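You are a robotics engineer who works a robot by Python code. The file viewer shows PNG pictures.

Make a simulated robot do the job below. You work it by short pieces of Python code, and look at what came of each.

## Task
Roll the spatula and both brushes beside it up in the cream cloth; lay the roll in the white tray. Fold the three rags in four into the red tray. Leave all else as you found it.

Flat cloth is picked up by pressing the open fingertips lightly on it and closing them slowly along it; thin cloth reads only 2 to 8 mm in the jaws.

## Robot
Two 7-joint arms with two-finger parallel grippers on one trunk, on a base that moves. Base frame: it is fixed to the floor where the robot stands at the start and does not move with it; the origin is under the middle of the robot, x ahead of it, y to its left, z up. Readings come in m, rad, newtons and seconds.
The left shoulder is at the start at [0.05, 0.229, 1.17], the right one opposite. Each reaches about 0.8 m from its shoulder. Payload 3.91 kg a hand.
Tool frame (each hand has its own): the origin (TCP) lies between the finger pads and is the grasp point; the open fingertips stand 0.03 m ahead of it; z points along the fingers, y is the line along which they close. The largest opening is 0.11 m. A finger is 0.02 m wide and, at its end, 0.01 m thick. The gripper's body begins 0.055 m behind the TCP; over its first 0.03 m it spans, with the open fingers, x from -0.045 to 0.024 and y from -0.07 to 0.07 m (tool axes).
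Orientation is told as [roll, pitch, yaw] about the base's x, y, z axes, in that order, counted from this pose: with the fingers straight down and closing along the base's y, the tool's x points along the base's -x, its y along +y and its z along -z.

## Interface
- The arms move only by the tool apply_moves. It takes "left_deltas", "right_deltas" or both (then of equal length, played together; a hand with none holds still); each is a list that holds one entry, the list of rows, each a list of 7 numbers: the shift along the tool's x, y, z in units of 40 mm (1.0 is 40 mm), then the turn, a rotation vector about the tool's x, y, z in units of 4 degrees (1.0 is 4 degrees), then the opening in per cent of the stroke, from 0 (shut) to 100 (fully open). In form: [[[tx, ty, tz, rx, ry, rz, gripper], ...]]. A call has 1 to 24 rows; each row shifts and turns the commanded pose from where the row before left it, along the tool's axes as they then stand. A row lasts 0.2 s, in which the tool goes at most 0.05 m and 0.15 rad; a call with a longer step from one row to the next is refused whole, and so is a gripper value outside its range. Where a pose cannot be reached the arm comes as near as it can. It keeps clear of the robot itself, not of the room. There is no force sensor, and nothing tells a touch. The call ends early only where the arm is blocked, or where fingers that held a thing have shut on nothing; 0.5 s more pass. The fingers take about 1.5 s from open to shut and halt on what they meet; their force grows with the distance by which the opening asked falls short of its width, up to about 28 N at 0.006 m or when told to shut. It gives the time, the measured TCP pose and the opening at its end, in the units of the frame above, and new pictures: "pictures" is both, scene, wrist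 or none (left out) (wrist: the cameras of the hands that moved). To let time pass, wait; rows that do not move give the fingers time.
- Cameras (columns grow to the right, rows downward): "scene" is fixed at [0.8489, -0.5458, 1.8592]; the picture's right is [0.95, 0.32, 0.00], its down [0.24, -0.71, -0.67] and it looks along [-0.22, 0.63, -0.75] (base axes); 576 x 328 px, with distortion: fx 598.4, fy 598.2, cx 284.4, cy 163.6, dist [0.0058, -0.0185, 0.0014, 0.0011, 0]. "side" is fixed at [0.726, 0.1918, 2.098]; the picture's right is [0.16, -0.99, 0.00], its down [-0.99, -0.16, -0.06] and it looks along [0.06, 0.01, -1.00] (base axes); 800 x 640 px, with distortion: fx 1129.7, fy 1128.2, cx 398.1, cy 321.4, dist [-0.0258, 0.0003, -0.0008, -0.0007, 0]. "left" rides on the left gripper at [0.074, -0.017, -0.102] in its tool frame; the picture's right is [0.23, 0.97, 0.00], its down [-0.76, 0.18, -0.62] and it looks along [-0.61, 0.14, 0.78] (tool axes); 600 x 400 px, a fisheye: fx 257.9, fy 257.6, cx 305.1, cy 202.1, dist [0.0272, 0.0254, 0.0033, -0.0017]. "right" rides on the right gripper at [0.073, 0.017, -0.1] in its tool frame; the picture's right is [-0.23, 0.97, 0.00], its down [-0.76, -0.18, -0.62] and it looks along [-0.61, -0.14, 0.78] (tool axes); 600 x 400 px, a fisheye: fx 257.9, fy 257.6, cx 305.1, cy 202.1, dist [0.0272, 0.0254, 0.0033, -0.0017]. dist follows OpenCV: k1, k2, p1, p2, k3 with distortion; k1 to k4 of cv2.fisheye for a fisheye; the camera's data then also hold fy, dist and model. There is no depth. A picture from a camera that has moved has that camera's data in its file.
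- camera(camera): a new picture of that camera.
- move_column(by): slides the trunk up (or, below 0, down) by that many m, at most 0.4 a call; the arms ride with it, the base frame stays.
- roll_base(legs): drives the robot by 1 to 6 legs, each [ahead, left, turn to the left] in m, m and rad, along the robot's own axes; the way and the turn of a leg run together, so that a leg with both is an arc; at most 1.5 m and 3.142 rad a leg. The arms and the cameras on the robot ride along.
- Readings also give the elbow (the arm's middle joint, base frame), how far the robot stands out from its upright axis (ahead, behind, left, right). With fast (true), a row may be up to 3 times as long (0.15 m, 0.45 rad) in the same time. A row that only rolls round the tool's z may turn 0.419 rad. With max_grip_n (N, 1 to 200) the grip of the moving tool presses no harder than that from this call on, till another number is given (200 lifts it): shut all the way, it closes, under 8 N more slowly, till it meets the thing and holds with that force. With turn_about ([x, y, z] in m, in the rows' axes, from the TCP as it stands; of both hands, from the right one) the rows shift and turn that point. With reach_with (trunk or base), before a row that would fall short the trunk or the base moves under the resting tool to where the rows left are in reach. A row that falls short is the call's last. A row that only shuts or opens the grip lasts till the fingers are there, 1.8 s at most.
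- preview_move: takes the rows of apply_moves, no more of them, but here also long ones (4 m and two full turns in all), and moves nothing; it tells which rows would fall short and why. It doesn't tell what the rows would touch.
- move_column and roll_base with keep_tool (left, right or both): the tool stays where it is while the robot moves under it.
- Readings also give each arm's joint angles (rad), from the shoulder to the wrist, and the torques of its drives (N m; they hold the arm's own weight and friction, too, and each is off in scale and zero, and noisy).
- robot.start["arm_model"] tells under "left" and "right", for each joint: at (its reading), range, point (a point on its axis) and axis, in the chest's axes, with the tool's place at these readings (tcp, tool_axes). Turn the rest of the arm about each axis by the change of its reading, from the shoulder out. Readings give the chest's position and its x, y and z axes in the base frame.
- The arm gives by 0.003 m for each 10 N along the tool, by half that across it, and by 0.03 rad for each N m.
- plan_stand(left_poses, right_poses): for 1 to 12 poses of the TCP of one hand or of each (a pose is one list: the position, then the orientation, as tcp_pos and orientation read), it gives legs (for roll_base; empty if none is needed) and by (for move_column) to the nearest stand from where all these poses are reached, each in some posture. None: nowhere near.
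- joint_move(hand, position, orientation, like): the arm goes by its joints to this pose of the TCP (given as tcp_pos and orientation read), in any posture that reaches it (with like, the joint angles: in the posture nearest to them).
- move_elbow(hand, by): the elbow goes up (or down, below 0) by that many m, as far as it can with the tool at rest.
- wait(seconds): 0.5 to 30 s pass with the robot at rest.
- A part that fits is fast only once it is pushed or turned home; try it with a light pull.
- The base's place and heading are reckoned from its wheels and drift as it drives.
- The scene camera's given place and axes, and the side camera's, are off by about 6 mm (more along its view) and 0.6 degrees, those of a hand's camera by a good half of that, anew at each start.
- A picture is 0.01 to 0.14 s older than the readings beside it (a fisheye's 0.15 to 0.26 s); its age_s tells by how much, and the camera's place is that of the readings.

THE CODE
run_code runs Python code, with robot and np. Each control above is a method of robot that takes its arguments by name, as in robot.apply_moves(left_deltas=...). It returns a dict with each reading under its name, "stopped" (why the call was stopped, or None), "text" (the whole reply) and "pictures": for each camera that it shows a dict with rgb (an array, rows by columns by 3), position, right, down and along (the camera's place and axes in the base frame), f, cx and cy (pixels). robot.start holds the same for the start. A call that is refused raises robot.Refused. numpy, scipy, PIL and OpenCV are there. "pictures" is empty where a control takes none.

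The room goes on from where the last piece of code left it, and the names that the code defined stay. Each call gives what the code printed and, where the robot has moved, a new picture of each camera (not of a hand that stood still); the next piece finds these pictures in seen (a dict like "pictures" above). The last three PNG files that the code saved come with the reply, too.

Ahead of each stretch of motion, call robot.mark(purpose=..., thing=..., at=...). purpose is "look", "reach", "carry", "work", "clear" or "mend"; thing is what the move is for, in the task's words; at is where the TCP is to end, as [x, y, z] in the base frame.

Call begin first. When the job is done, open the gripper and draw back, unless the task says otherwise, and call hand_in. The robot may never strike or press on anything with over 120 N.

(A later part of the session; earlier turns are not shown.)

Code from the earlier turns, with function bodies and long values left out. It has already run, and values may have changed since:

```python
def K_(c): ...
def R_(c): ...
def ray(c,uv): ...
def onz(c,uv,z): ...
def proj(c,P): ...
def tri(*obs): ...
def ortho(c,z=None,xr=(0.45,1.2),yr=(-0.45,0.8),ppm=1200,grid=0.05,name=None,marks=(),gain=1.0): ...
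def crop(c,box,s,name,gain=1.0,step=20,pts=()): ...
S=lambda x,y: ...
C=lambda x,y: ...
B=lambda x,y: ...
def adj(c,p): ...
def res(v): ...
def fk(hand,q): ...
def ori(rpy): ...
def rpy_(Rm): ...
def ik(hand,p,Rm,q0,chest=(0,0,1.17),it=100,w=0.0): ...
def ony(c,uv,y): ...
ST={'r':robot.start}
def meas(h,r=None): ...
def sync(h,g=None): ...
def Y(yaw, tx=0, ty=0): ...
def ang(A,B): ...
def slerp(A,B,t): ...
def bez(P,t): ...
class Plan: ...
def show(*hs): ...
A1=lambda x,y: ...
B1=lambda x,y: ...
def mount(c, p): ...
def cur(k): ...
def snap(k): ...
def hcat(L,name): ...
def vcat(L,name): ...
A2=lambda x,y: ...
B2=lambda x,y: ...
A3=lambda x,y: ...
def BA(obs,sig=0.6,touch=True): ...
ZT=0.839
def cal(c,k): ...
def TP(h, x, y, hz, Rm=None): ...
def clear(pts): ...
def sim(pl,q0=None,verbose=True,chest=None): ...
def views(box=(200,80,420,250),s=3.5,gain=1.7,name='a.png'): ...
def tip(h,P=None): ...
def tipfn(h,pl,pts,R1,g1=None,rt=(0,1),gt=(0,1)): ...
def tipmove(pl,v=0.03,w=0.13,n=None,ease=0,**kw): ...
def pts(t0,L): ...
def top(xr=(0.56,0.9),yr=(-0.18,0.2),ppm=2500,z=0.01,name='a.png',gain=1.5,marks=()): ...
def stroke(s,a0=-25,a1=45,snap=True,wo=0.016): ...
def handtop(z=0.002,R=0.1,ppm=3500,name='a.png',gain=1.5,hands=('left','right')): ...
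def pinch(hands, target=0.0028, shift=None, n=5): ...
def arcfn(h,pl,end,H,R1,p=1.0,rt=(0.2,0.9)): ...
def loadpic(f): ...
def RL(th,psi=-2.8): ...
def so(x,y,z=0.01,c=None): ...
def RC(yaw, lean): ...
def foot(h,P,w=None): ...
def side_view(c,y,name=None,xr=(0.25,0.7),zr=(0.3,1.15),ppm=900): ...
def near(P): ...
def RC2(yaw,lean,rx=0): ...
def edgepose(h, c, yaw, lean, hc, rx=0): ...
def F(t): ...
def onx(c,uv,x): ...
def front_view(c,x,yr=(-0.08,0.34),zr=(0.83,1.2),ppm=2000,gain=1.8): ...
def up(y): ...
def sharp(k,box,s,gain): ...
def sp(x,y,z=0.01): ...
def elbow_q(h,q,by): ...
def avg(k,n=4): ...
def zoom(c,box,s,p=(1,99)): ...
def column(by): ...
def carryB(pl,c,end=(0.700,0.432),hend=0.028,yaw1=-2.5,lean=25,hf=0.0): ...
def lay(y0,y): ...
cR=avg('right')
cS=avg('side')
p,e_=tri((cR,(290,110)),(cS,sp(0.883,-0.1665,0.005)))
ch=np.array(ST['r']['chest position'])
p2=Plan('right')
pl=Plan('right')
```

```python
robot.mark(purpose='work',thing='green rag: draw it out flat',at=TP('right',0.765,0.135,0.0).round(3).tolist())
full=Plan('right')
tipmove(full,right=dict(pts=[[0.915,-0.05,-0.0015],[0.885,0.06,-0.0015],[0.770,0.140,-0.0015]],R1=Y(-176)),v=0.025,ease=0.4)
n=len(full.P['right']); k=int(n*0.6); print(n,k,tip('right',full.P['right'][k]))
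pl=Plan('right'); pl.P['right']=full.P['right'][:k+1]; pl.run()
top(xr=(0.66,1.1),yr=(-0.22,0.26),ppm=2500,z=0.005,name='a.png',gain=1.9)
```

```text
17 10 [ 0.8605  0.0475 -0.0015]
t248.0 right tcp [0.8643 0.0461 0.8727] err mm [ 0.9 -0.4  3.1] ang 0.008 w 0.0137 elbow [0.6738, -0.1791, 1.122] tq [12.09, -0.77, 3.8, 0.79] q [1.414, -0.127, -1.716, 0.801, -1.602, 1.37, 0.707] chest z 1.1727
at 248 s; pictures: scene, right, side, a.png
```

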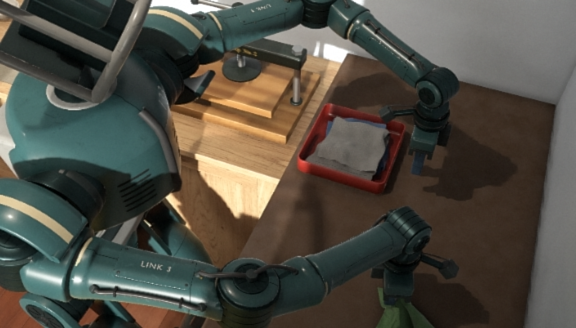

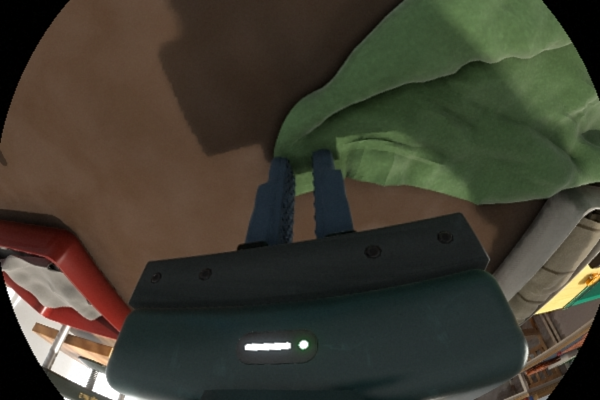

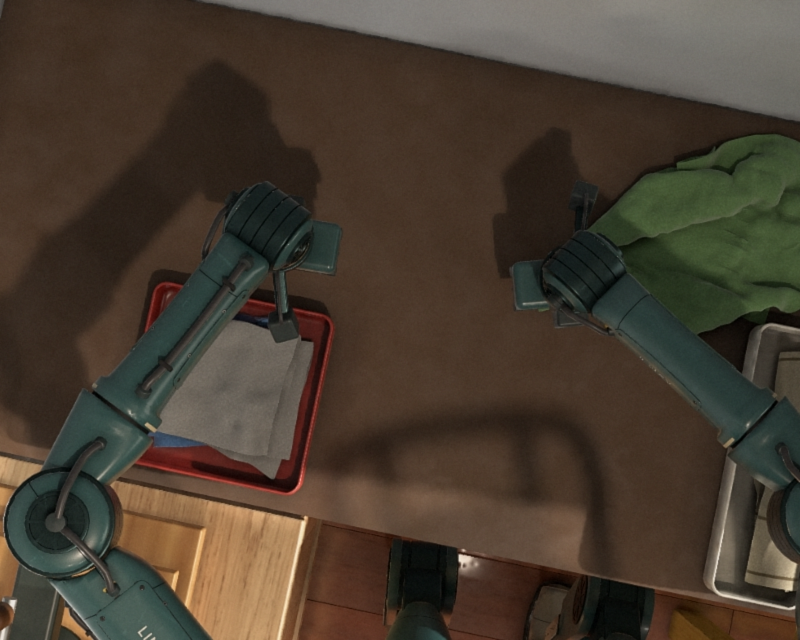

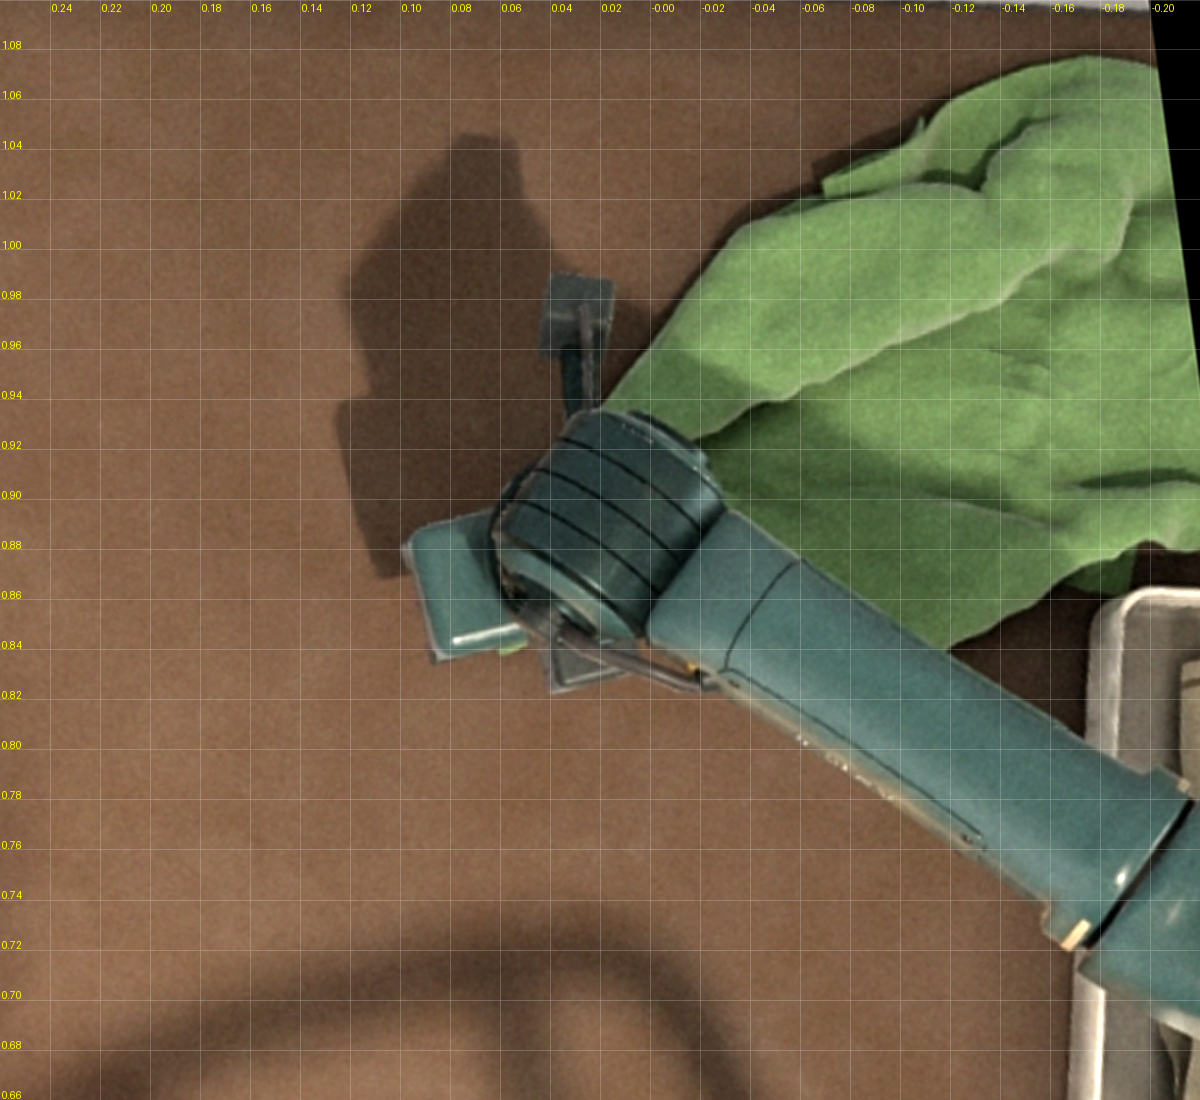

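```python
pl=Plan('right')
tipmove(pl,right=dict(pts=[[0.835,0.115,-0.0015],[0.780,0.160,-0.0015]],R1=Y(-176)),v=0.025,ease=0.4)
sim(pl); r_=pl.preview()
if 'every row is in reach' in r_['text']:
    pl.run()
    top(xr=(0.66,1.1),yr=(-0.22,0.26),ppm=2500,z=0.005,name='a.png',gain=1.9)
    zoom(snap('left'),(0,40,260,300),4).save('b.png')
    zoom(snap('right'),(220,0,600,260),3.5).save('c.png')
```

```text
right ik err 0.0038 joint margin 0.02 press clearance 9.000 end q [ 1.37 -0.38 -1.72  0.75 -1.64  1.39  1.09] elbow [ 0.6471 -0.1045  1.1153]
7 rows; preview (every 1): every row is in reach
t250.1 right tcp [0.7836 0.1596 0.8725] err mm [0.7 0.6 2.9] ang 0.007 w 0.0137 elbow [0.648, -0.1038, 1.1191] tq [10.25, -1.75, 3.67, 0.36] q [1.389, -0.384, -1.735, 0.763, -1.625, 1.379, 1.096] chest z 1.1727
at 250 s; pictures: scene, right, side, a.png, b.png, c.png
```

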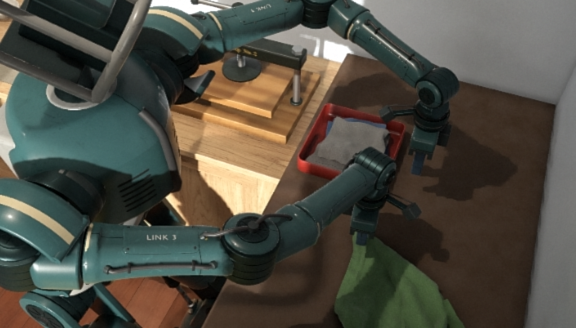

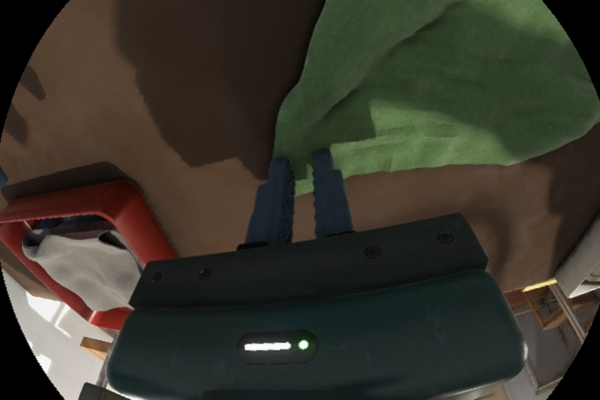

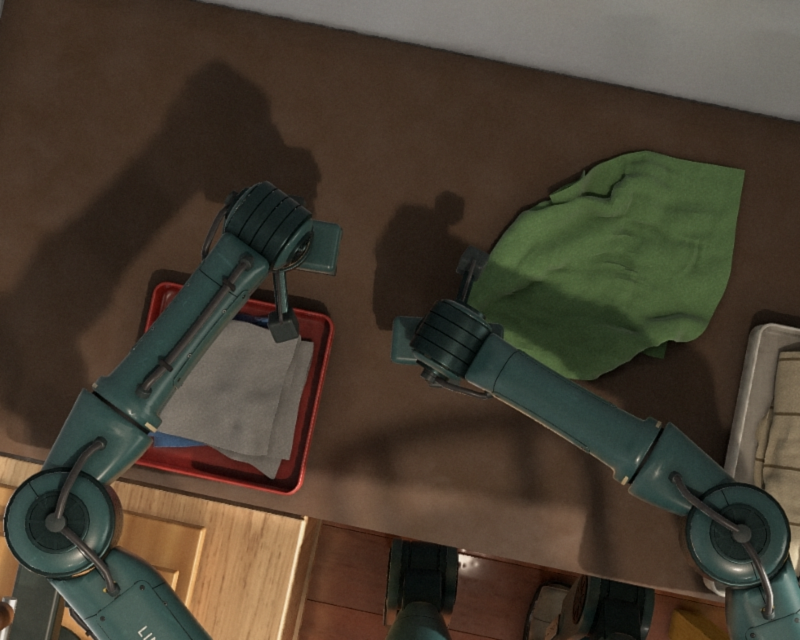

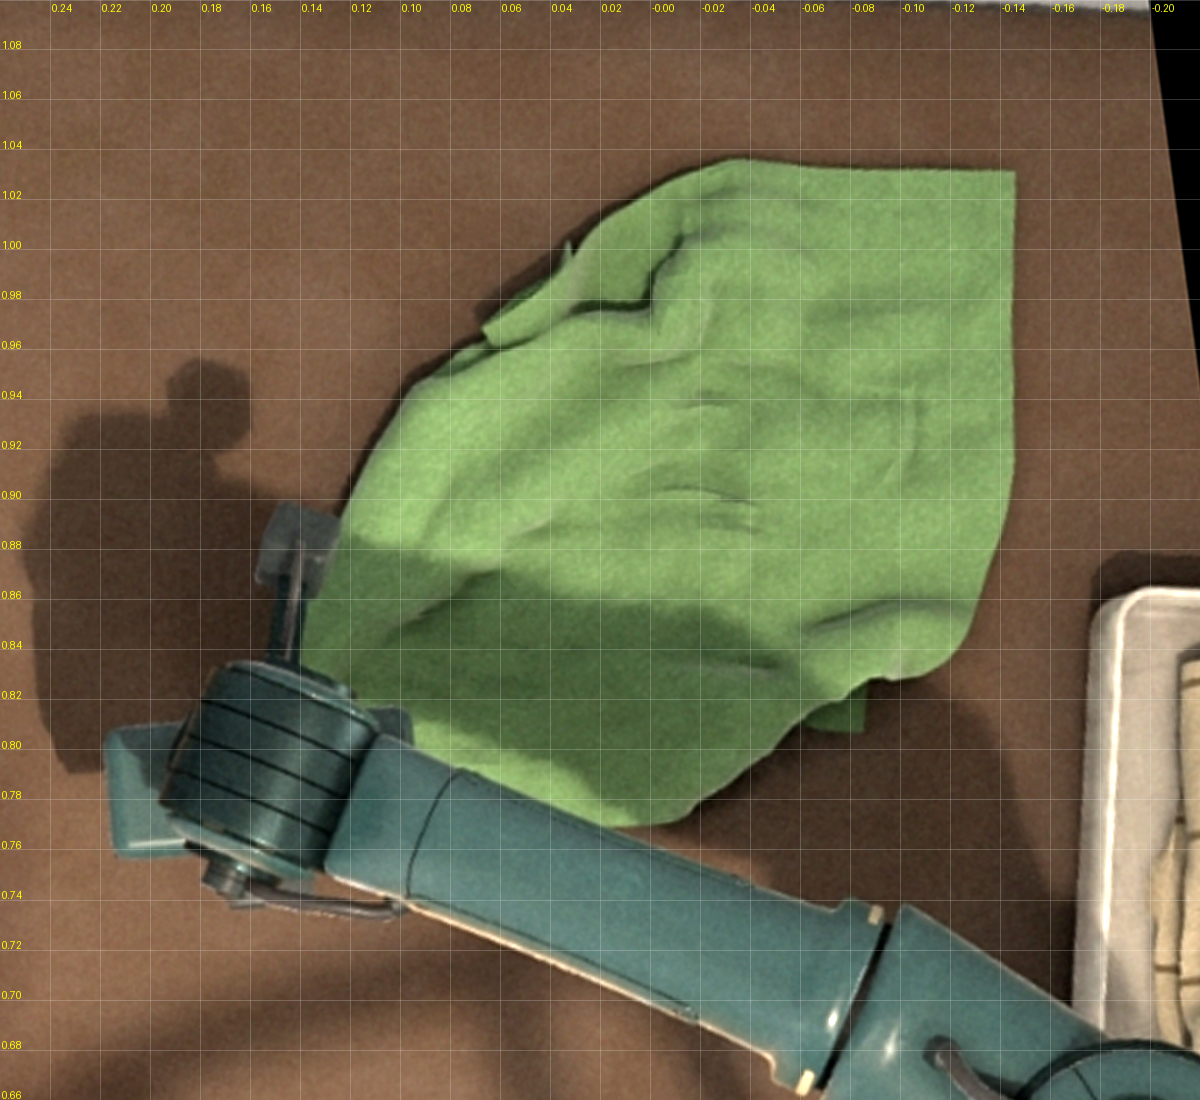

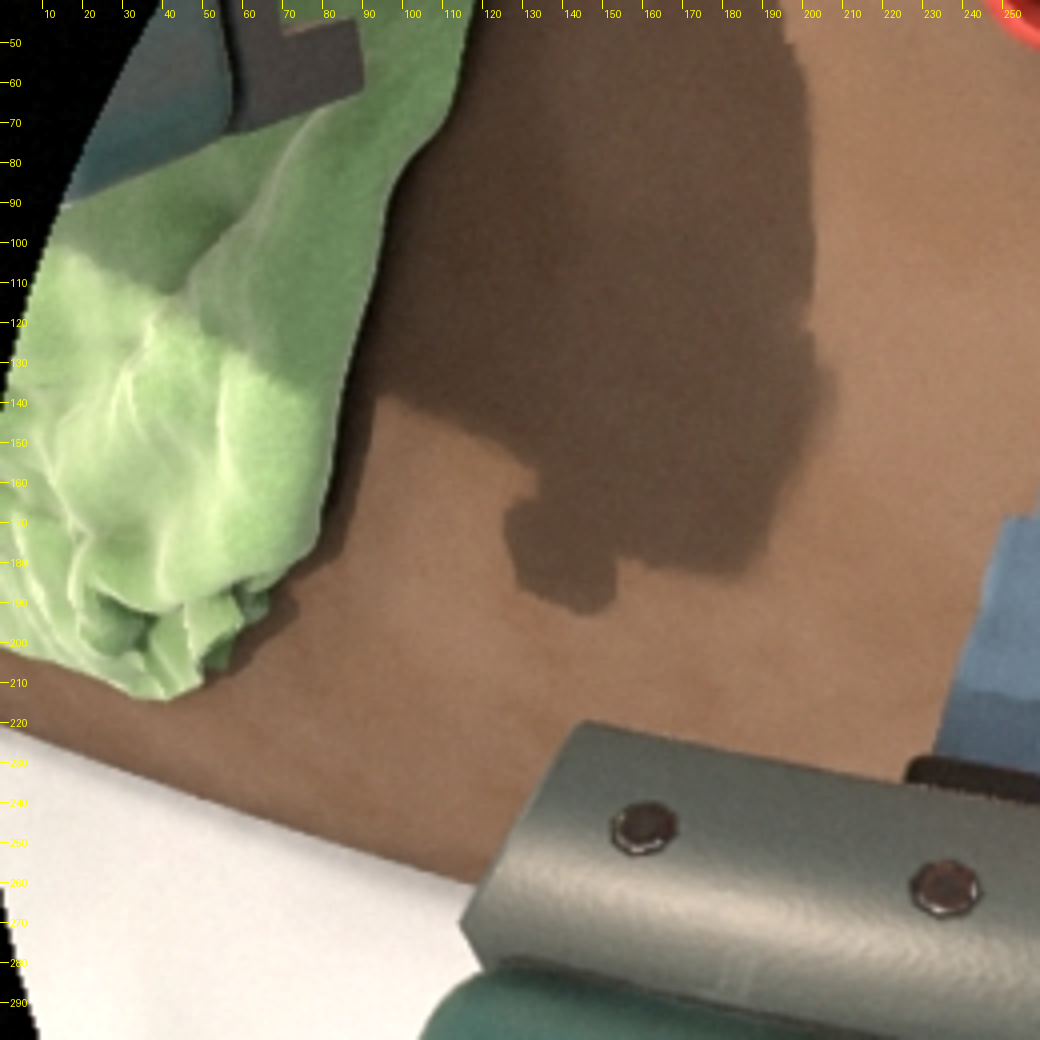

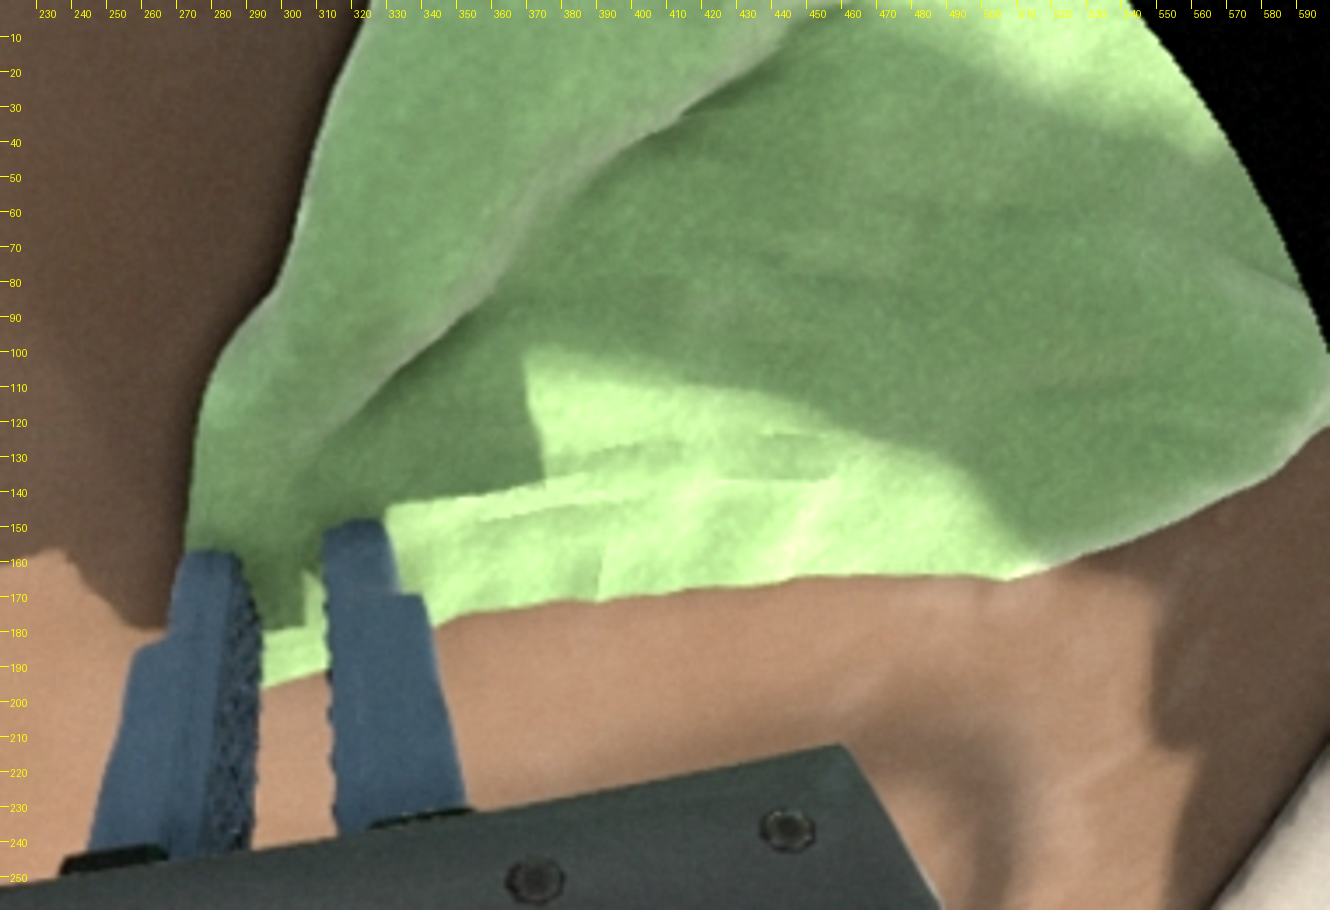

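```python
robot.mark(purpose='reach',thing='green rag',at=TP('right',0.806,-0.084,0.0).round(3).tolist())
pl=Plan('left','right'); tL=tip('left'); tR=tip('right')
tipmove(pl,left=dict(pts=[[0.85,0.335,0.07],[0.835,0.29,0.075],[0.778,0.16,0.07],[0.777,0.147,0.028]],R1=Y(2),g1=0.031),right=dict(pts=[tR+[0,0,0.07],[0.775,0.05,0.07],[0.795,-0.085,0.07],[0.800,-0.088,0.032]],R1=Y(-180),g1=0.012),v=0.035,ease=0.6)
sim(pl); print(np.round([np.linalg.norm((tip('left',a)-tip('right',b))[:2]) for a,b in zip(pl.P['left'],pl.P['right'])],3))
pl.run()
handtop(z=0.003,R=0.085,ppm=5000,gain=1.9,name='a.png')
views(box=(180,40,440,240),s=3.3,gain=1.9,name='b.png')
```

```text
left ik err 0.0001 joint margin 0.61 press clearance 0.058 end q [ 1.54  0.67 -1.81  1.76  1.49 -1.32  1.14] elbow [0.6271 0.3977 1.1593]
right ik err 0.0043 joint margin 0.02 press clearance 9.000 end q [ 1.48  0.43 -1.7   1.56 -1.65  1.4   1.14] elbow [ 0.6616 -0.3493  1.1443]
[0.189 0.191 0.199 0.208 0.216 0.224 0.23  0.234 0.238 0.239 0.236]
t252.6 left tcp [0.7757 0.1471 0.8934] err mm [-0.  -0.2 -0.5] ang 0.003 w 0.0317 elbow [0.6282, 0.3969, 1.1591] tq [12.34, 0.69, 5.29, -0.21] q [1.539, 0.67, -1.81, 1.761, 1.499, -1.323, 1.138] chest z 1.1715
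t252.6 right tcp [ 0.8028 -0.0888  0.9026] err mm [-0.1  0.2 -0.5] ang 0.007 w 0.0137 elbow [0.662, -0.3498, 1.1512] tq [13.2, 0.4, 5.87, 0.39] q [1.51, 0.431, -1.737, 1.562, -1.621, 1.374, 1.141] chest z 1.1715
at 253 s; pictures: scene, right, left, side, a.png, b.png
```

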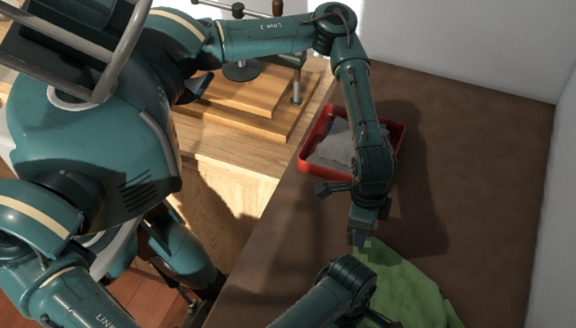

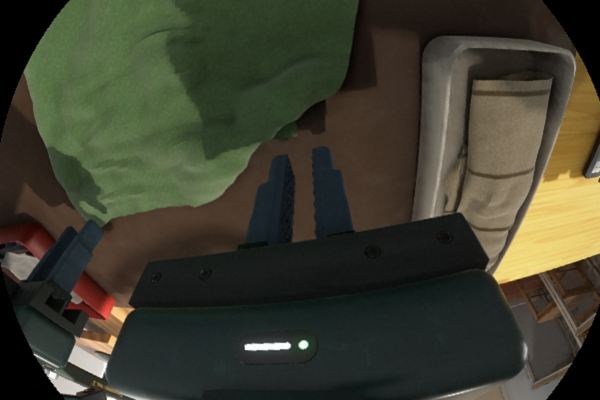

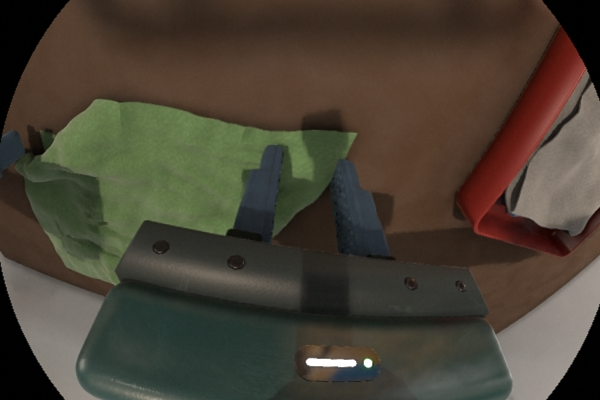

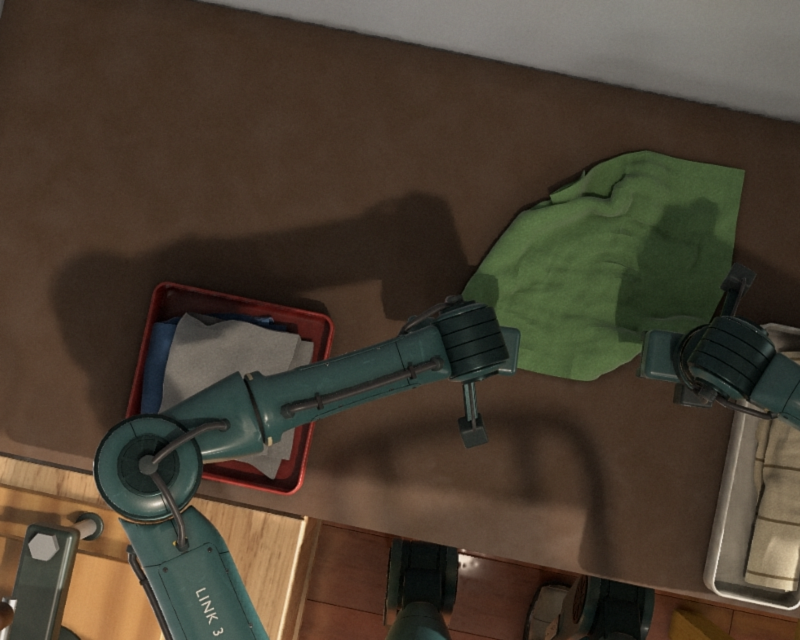

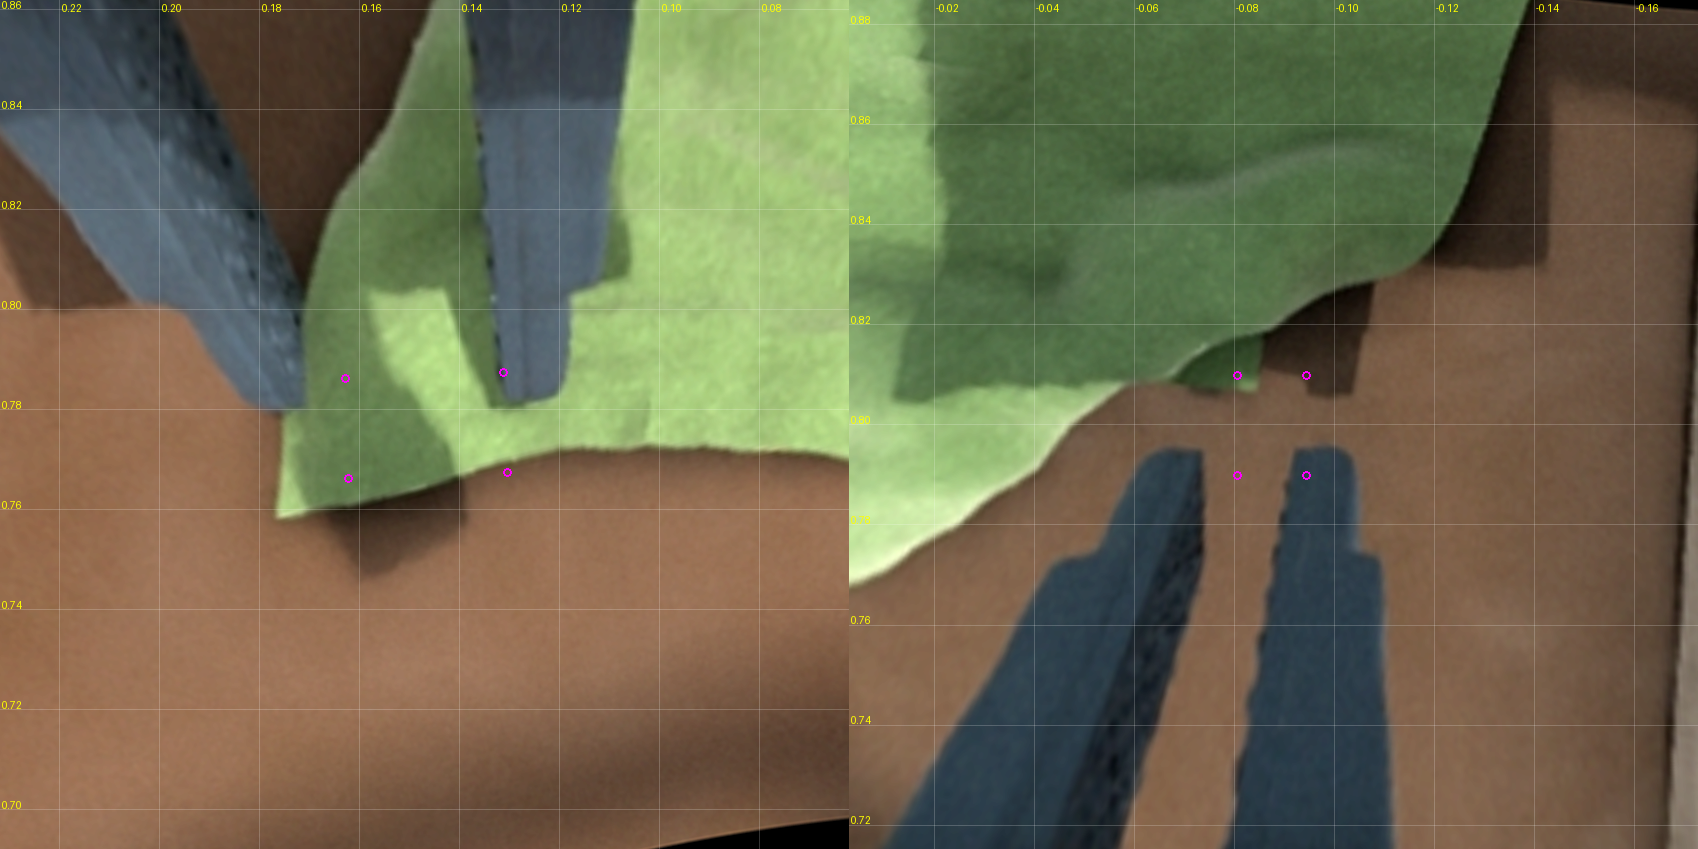

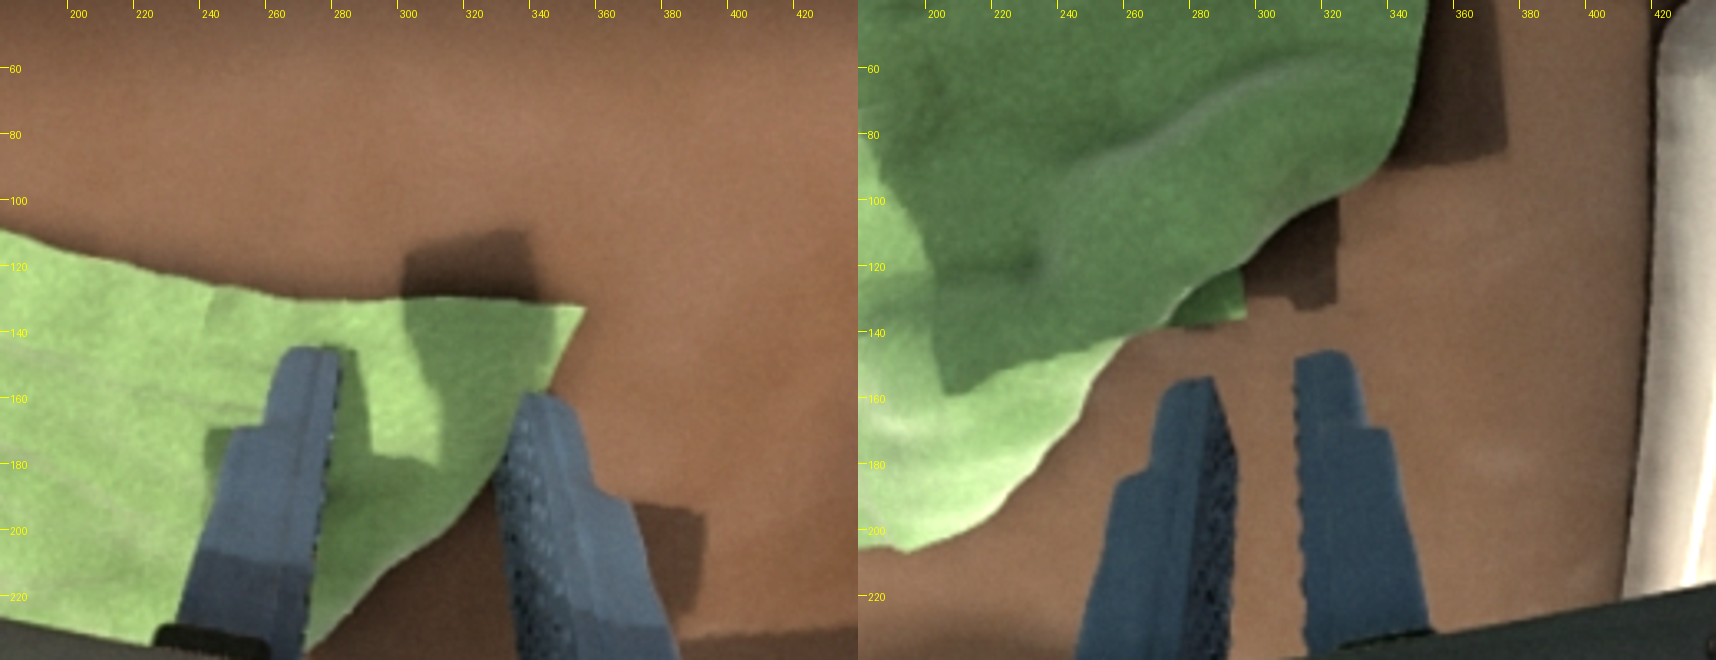

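```python
pl=Plan('left','right'); Rr=Y(-180,3)
tipmove(pl,left=dict(pts=[[0.779,0.1465,0.008]],R1=Y(9)),right=dict(pts=[[0.805,-0.090,0.007]],R1=Rr),n=2)
tipmove(pl,left=dict(pts=[[0.779,0.1465,-0.002]],R1=Y(9)),right=dict(pts=[[0.8095,-0.0895,-0.0015]],R1=Rr),n=1)
print('finger heights',[(pl.cur('right')[0]+Rr@[0,s*0.012,0.03]).round(4) for s in(-1,1)])
pl.run()
A=[zoom(snap(h),(220,80,420,230),4.2) for h in('left','right')]; hcat(A,'a.png')
```

```text
finger heights [array([ 0.8124, -0.0785,  0.8402]), array([ 0.8124, -0.1025,  0.839 ])]
t253.5 left tcp [0.7777 0.1464 0.8683] err mm [-0.  -0.4  4.4] ang 0.004 w 0.0315 elbow [0.63, 0.393, 1.1451] tq [7.69, 0.42, 2.57, -0.27] q [1.484, 0.654, -1.819, 1.723, 1.457, -1.283, 1.248] chest z 1.1721
t253.5 right tcp [ 0.8115 -0.0912  0.872 ] err mm [-0.9  0.9  2.4] ang 0.004 w 0.0137 elbow [0.66, -0.351, 1.1321] tq [11.43, 1.1, 4.67, 0.23] q [1.443, 0.435, -1.742, 1.501, -1.646, 1.292, 1.08] chest z 1.1721
at 254 s; pictures: scene, right, left, side, a.png
```

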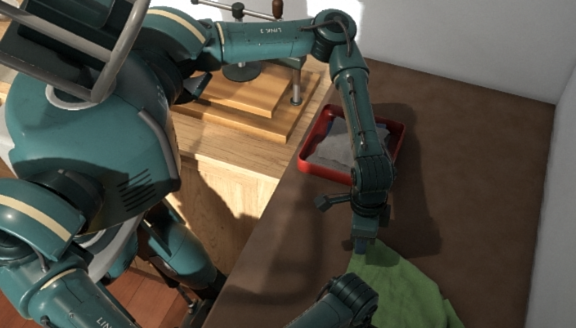

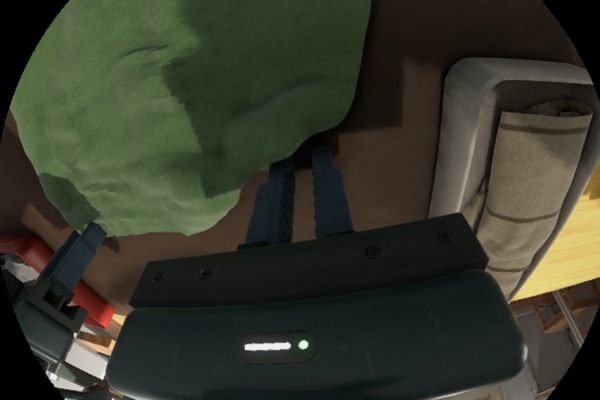

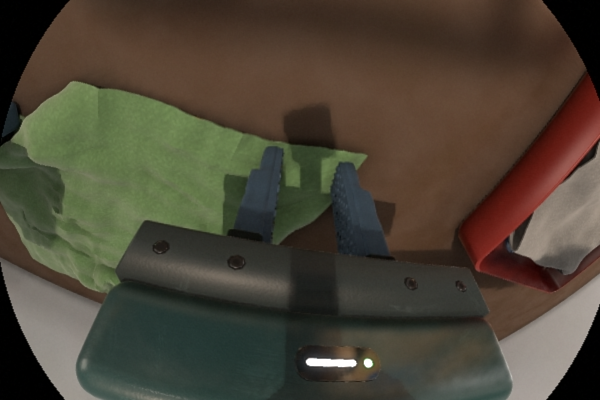

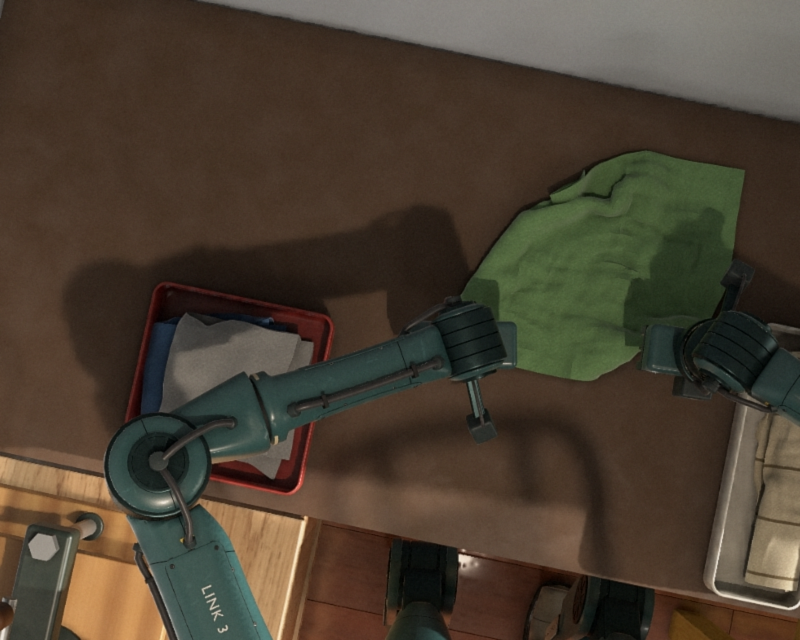

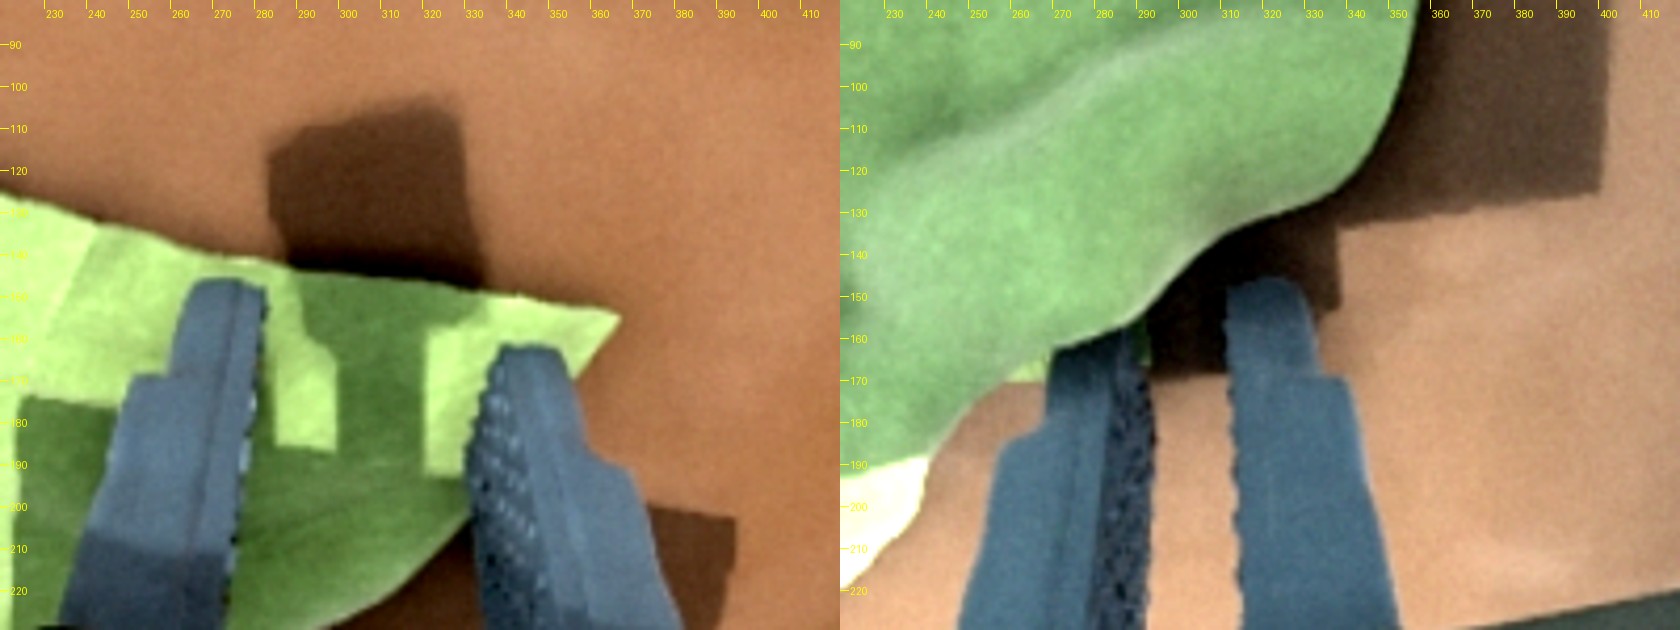

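```python
robot.mark(purpose='work',thing='green rag: draw out the near right corner',at=TP('right',0.745,-0.115,0.0).round(3).tolist())
pl=Plan('left','right'); Rr=Y(-180,-2.5)
tipmove(pl,right=dict(pts=[[0.8095,-0.0895,-0.0015]],R1=Rr),n=1)
tipmove(pl,left=dict(pts=[[0.779,0.1465,-0.0012]],R1=Y(9),g1=0.012),right=dict(pts=[[0.775,-0.098,-0.0015],[0.745,-0.113,-0.0015]],R1=Rr),n=6)
pl.to(n=1,left=dict(g=0))
pl.run()
handtop(z=0.003,R=0.085,ppm=5000,gain=1.9,name='a.png')
top(xr=(0.66,1.1),yr=(-0.22,0.26),ppm=2500,z=0.005,name='b.png',gain=1.9)
```

```text
t260.1 left tcp [0.7781 0.1457 0.8687] err mm [ 0.4 -1.1  4. ] ang 0.004 w 0.0032 elbow [0.63, 0.3919, 1.1439] tq [9.31, 0.34, 2.67, -0.65] q [1.484, 0.651, -1.817, 1.723, 1.456, -1.286, 1.251] chest z 1.1717
t260.1 right tcp [ 0.7489 -0.1105  0.8729] err mm [1.  2.2 3.3] ang 0.021 w 0.011 elbow [0.648, -0.3791, 1.1391] tq [8.92, 1.48, 3.07, 0.52] q [1.468, 0.534, -1.794, 1.792, -1.735, 1.344, 1.29] chest z 1.1717
at 260 s; pictures: scene, right, left, side, a.png, b.png
```

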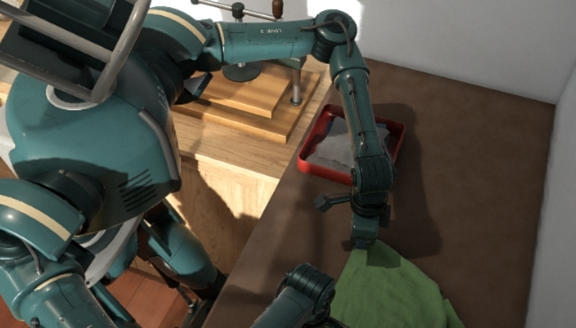

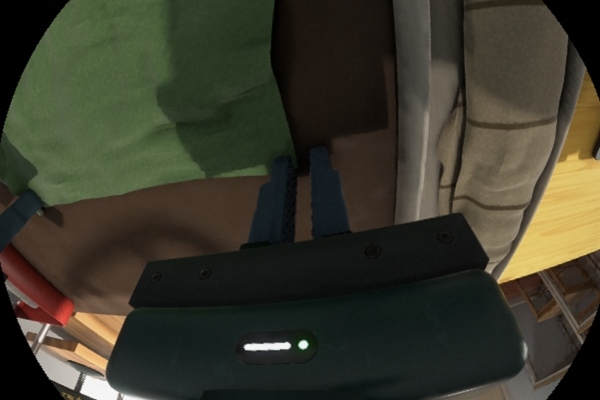

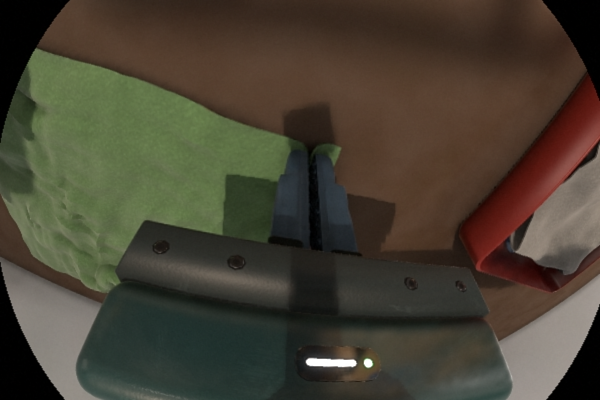

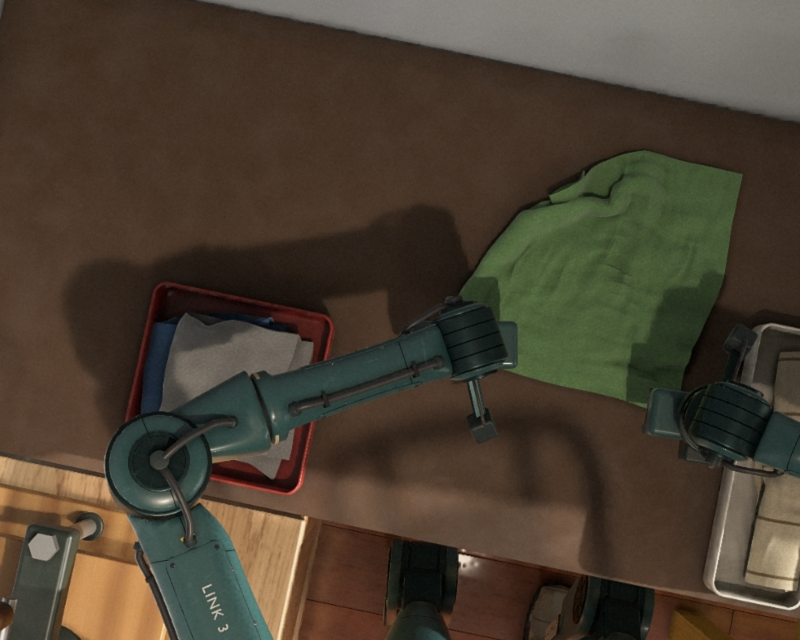

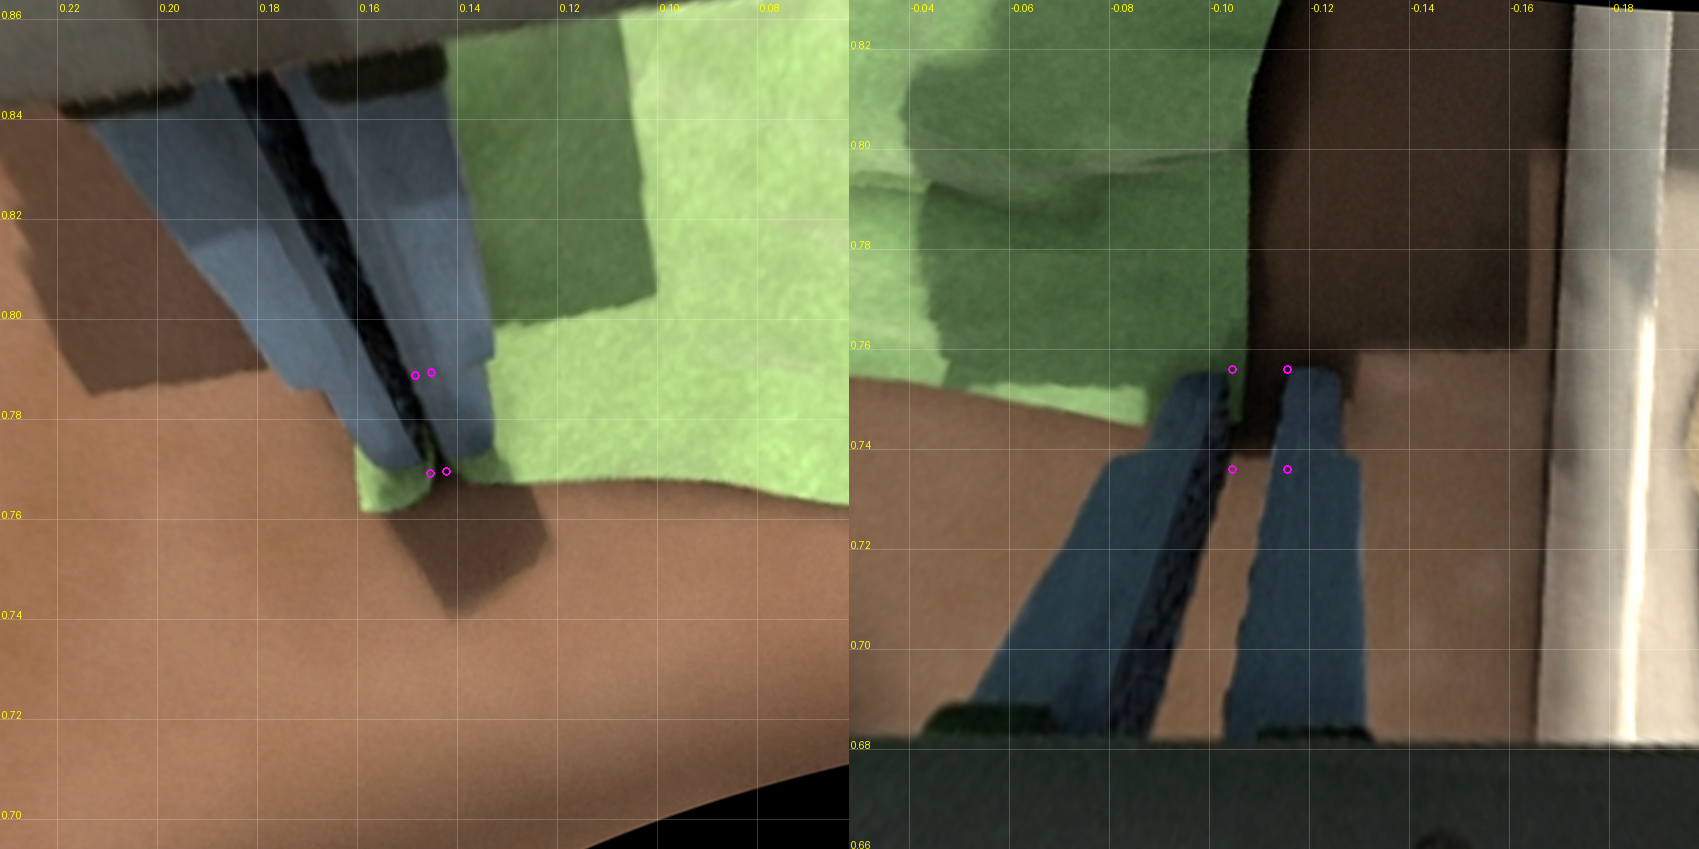

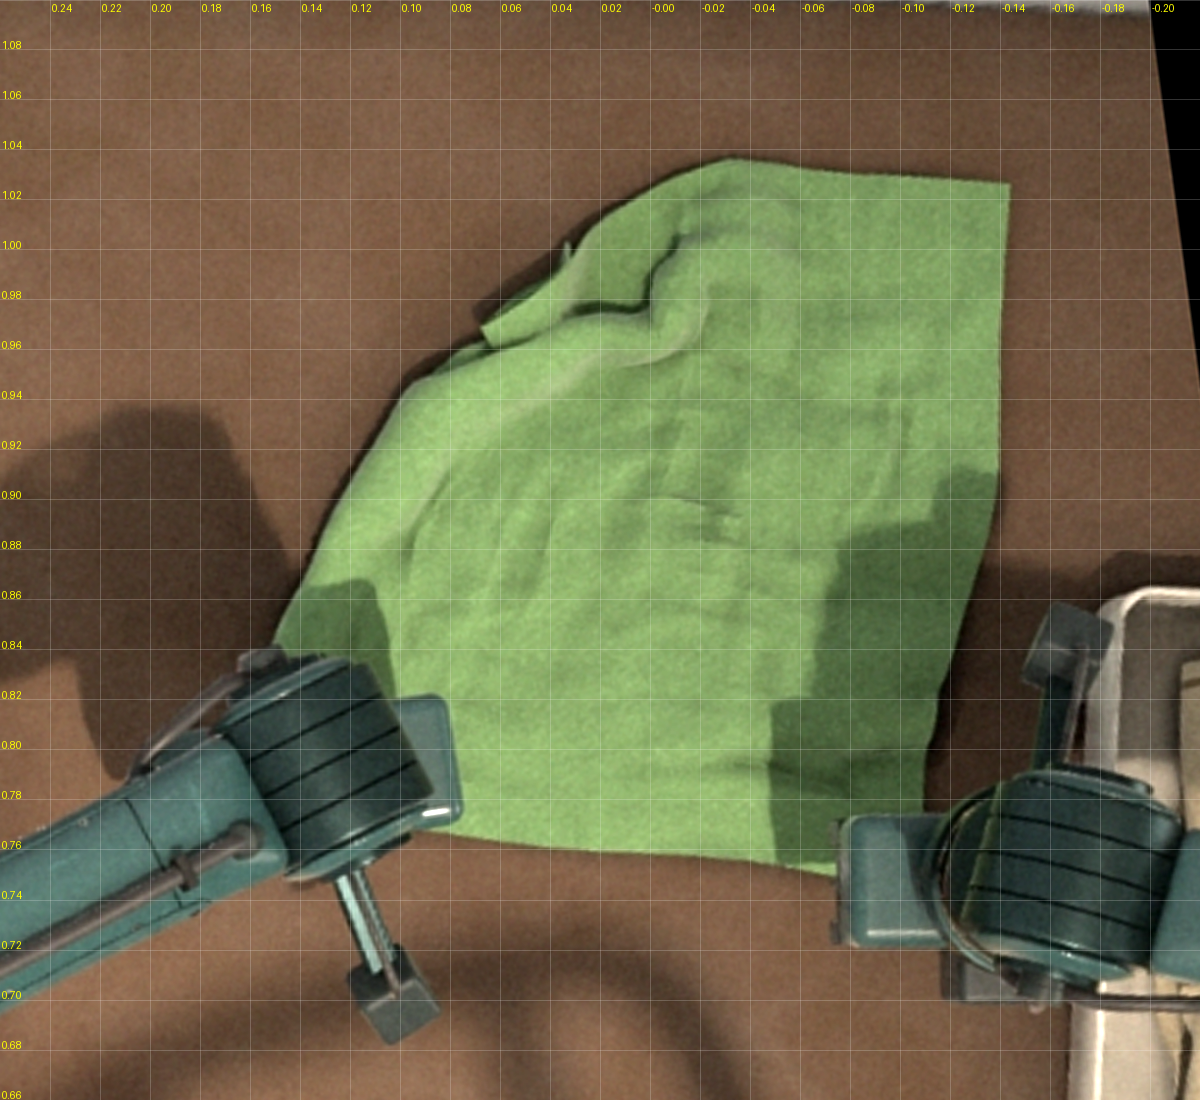

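```python
robot.mark(purpose='reach',thing='green rag',at=TP('right',0.760,-0.075,0.0).round(3).tolist())
pl=Plan('right')
tipmove(pl,right=dict(pts=[[0.746,-0.112,0.025],[0.760,-0.075,0.028],[0.760,-0.075,0.009]],R1=Y(-185),g1=0.031,gt=(0.15,0.7)),n=5)
tipmove(pl,right=dict(pts=[[0.760,-0.075,-0.002]],R1=Y(-185)),n=1)
pl.run()
handtop(z=0.003,R=0.07,ppm=5000,name='a.png',hands=('right',))
```

```text
t261.6 right tcp [ 0.7628 -0.075   0.8728] err mm [-0.1  1.   3.7] ang 0.005 w 0.031 elbow [0.661, -0.3491, 1.1359] tq [9.62, 1.1, 4.05, 0.93] q [1.468, 0.426, -1.784, 1.684, -1.696, 1.325, 1.374] chest z 1.1703
at 262 s; pictures: scene, right, side, a.png
```

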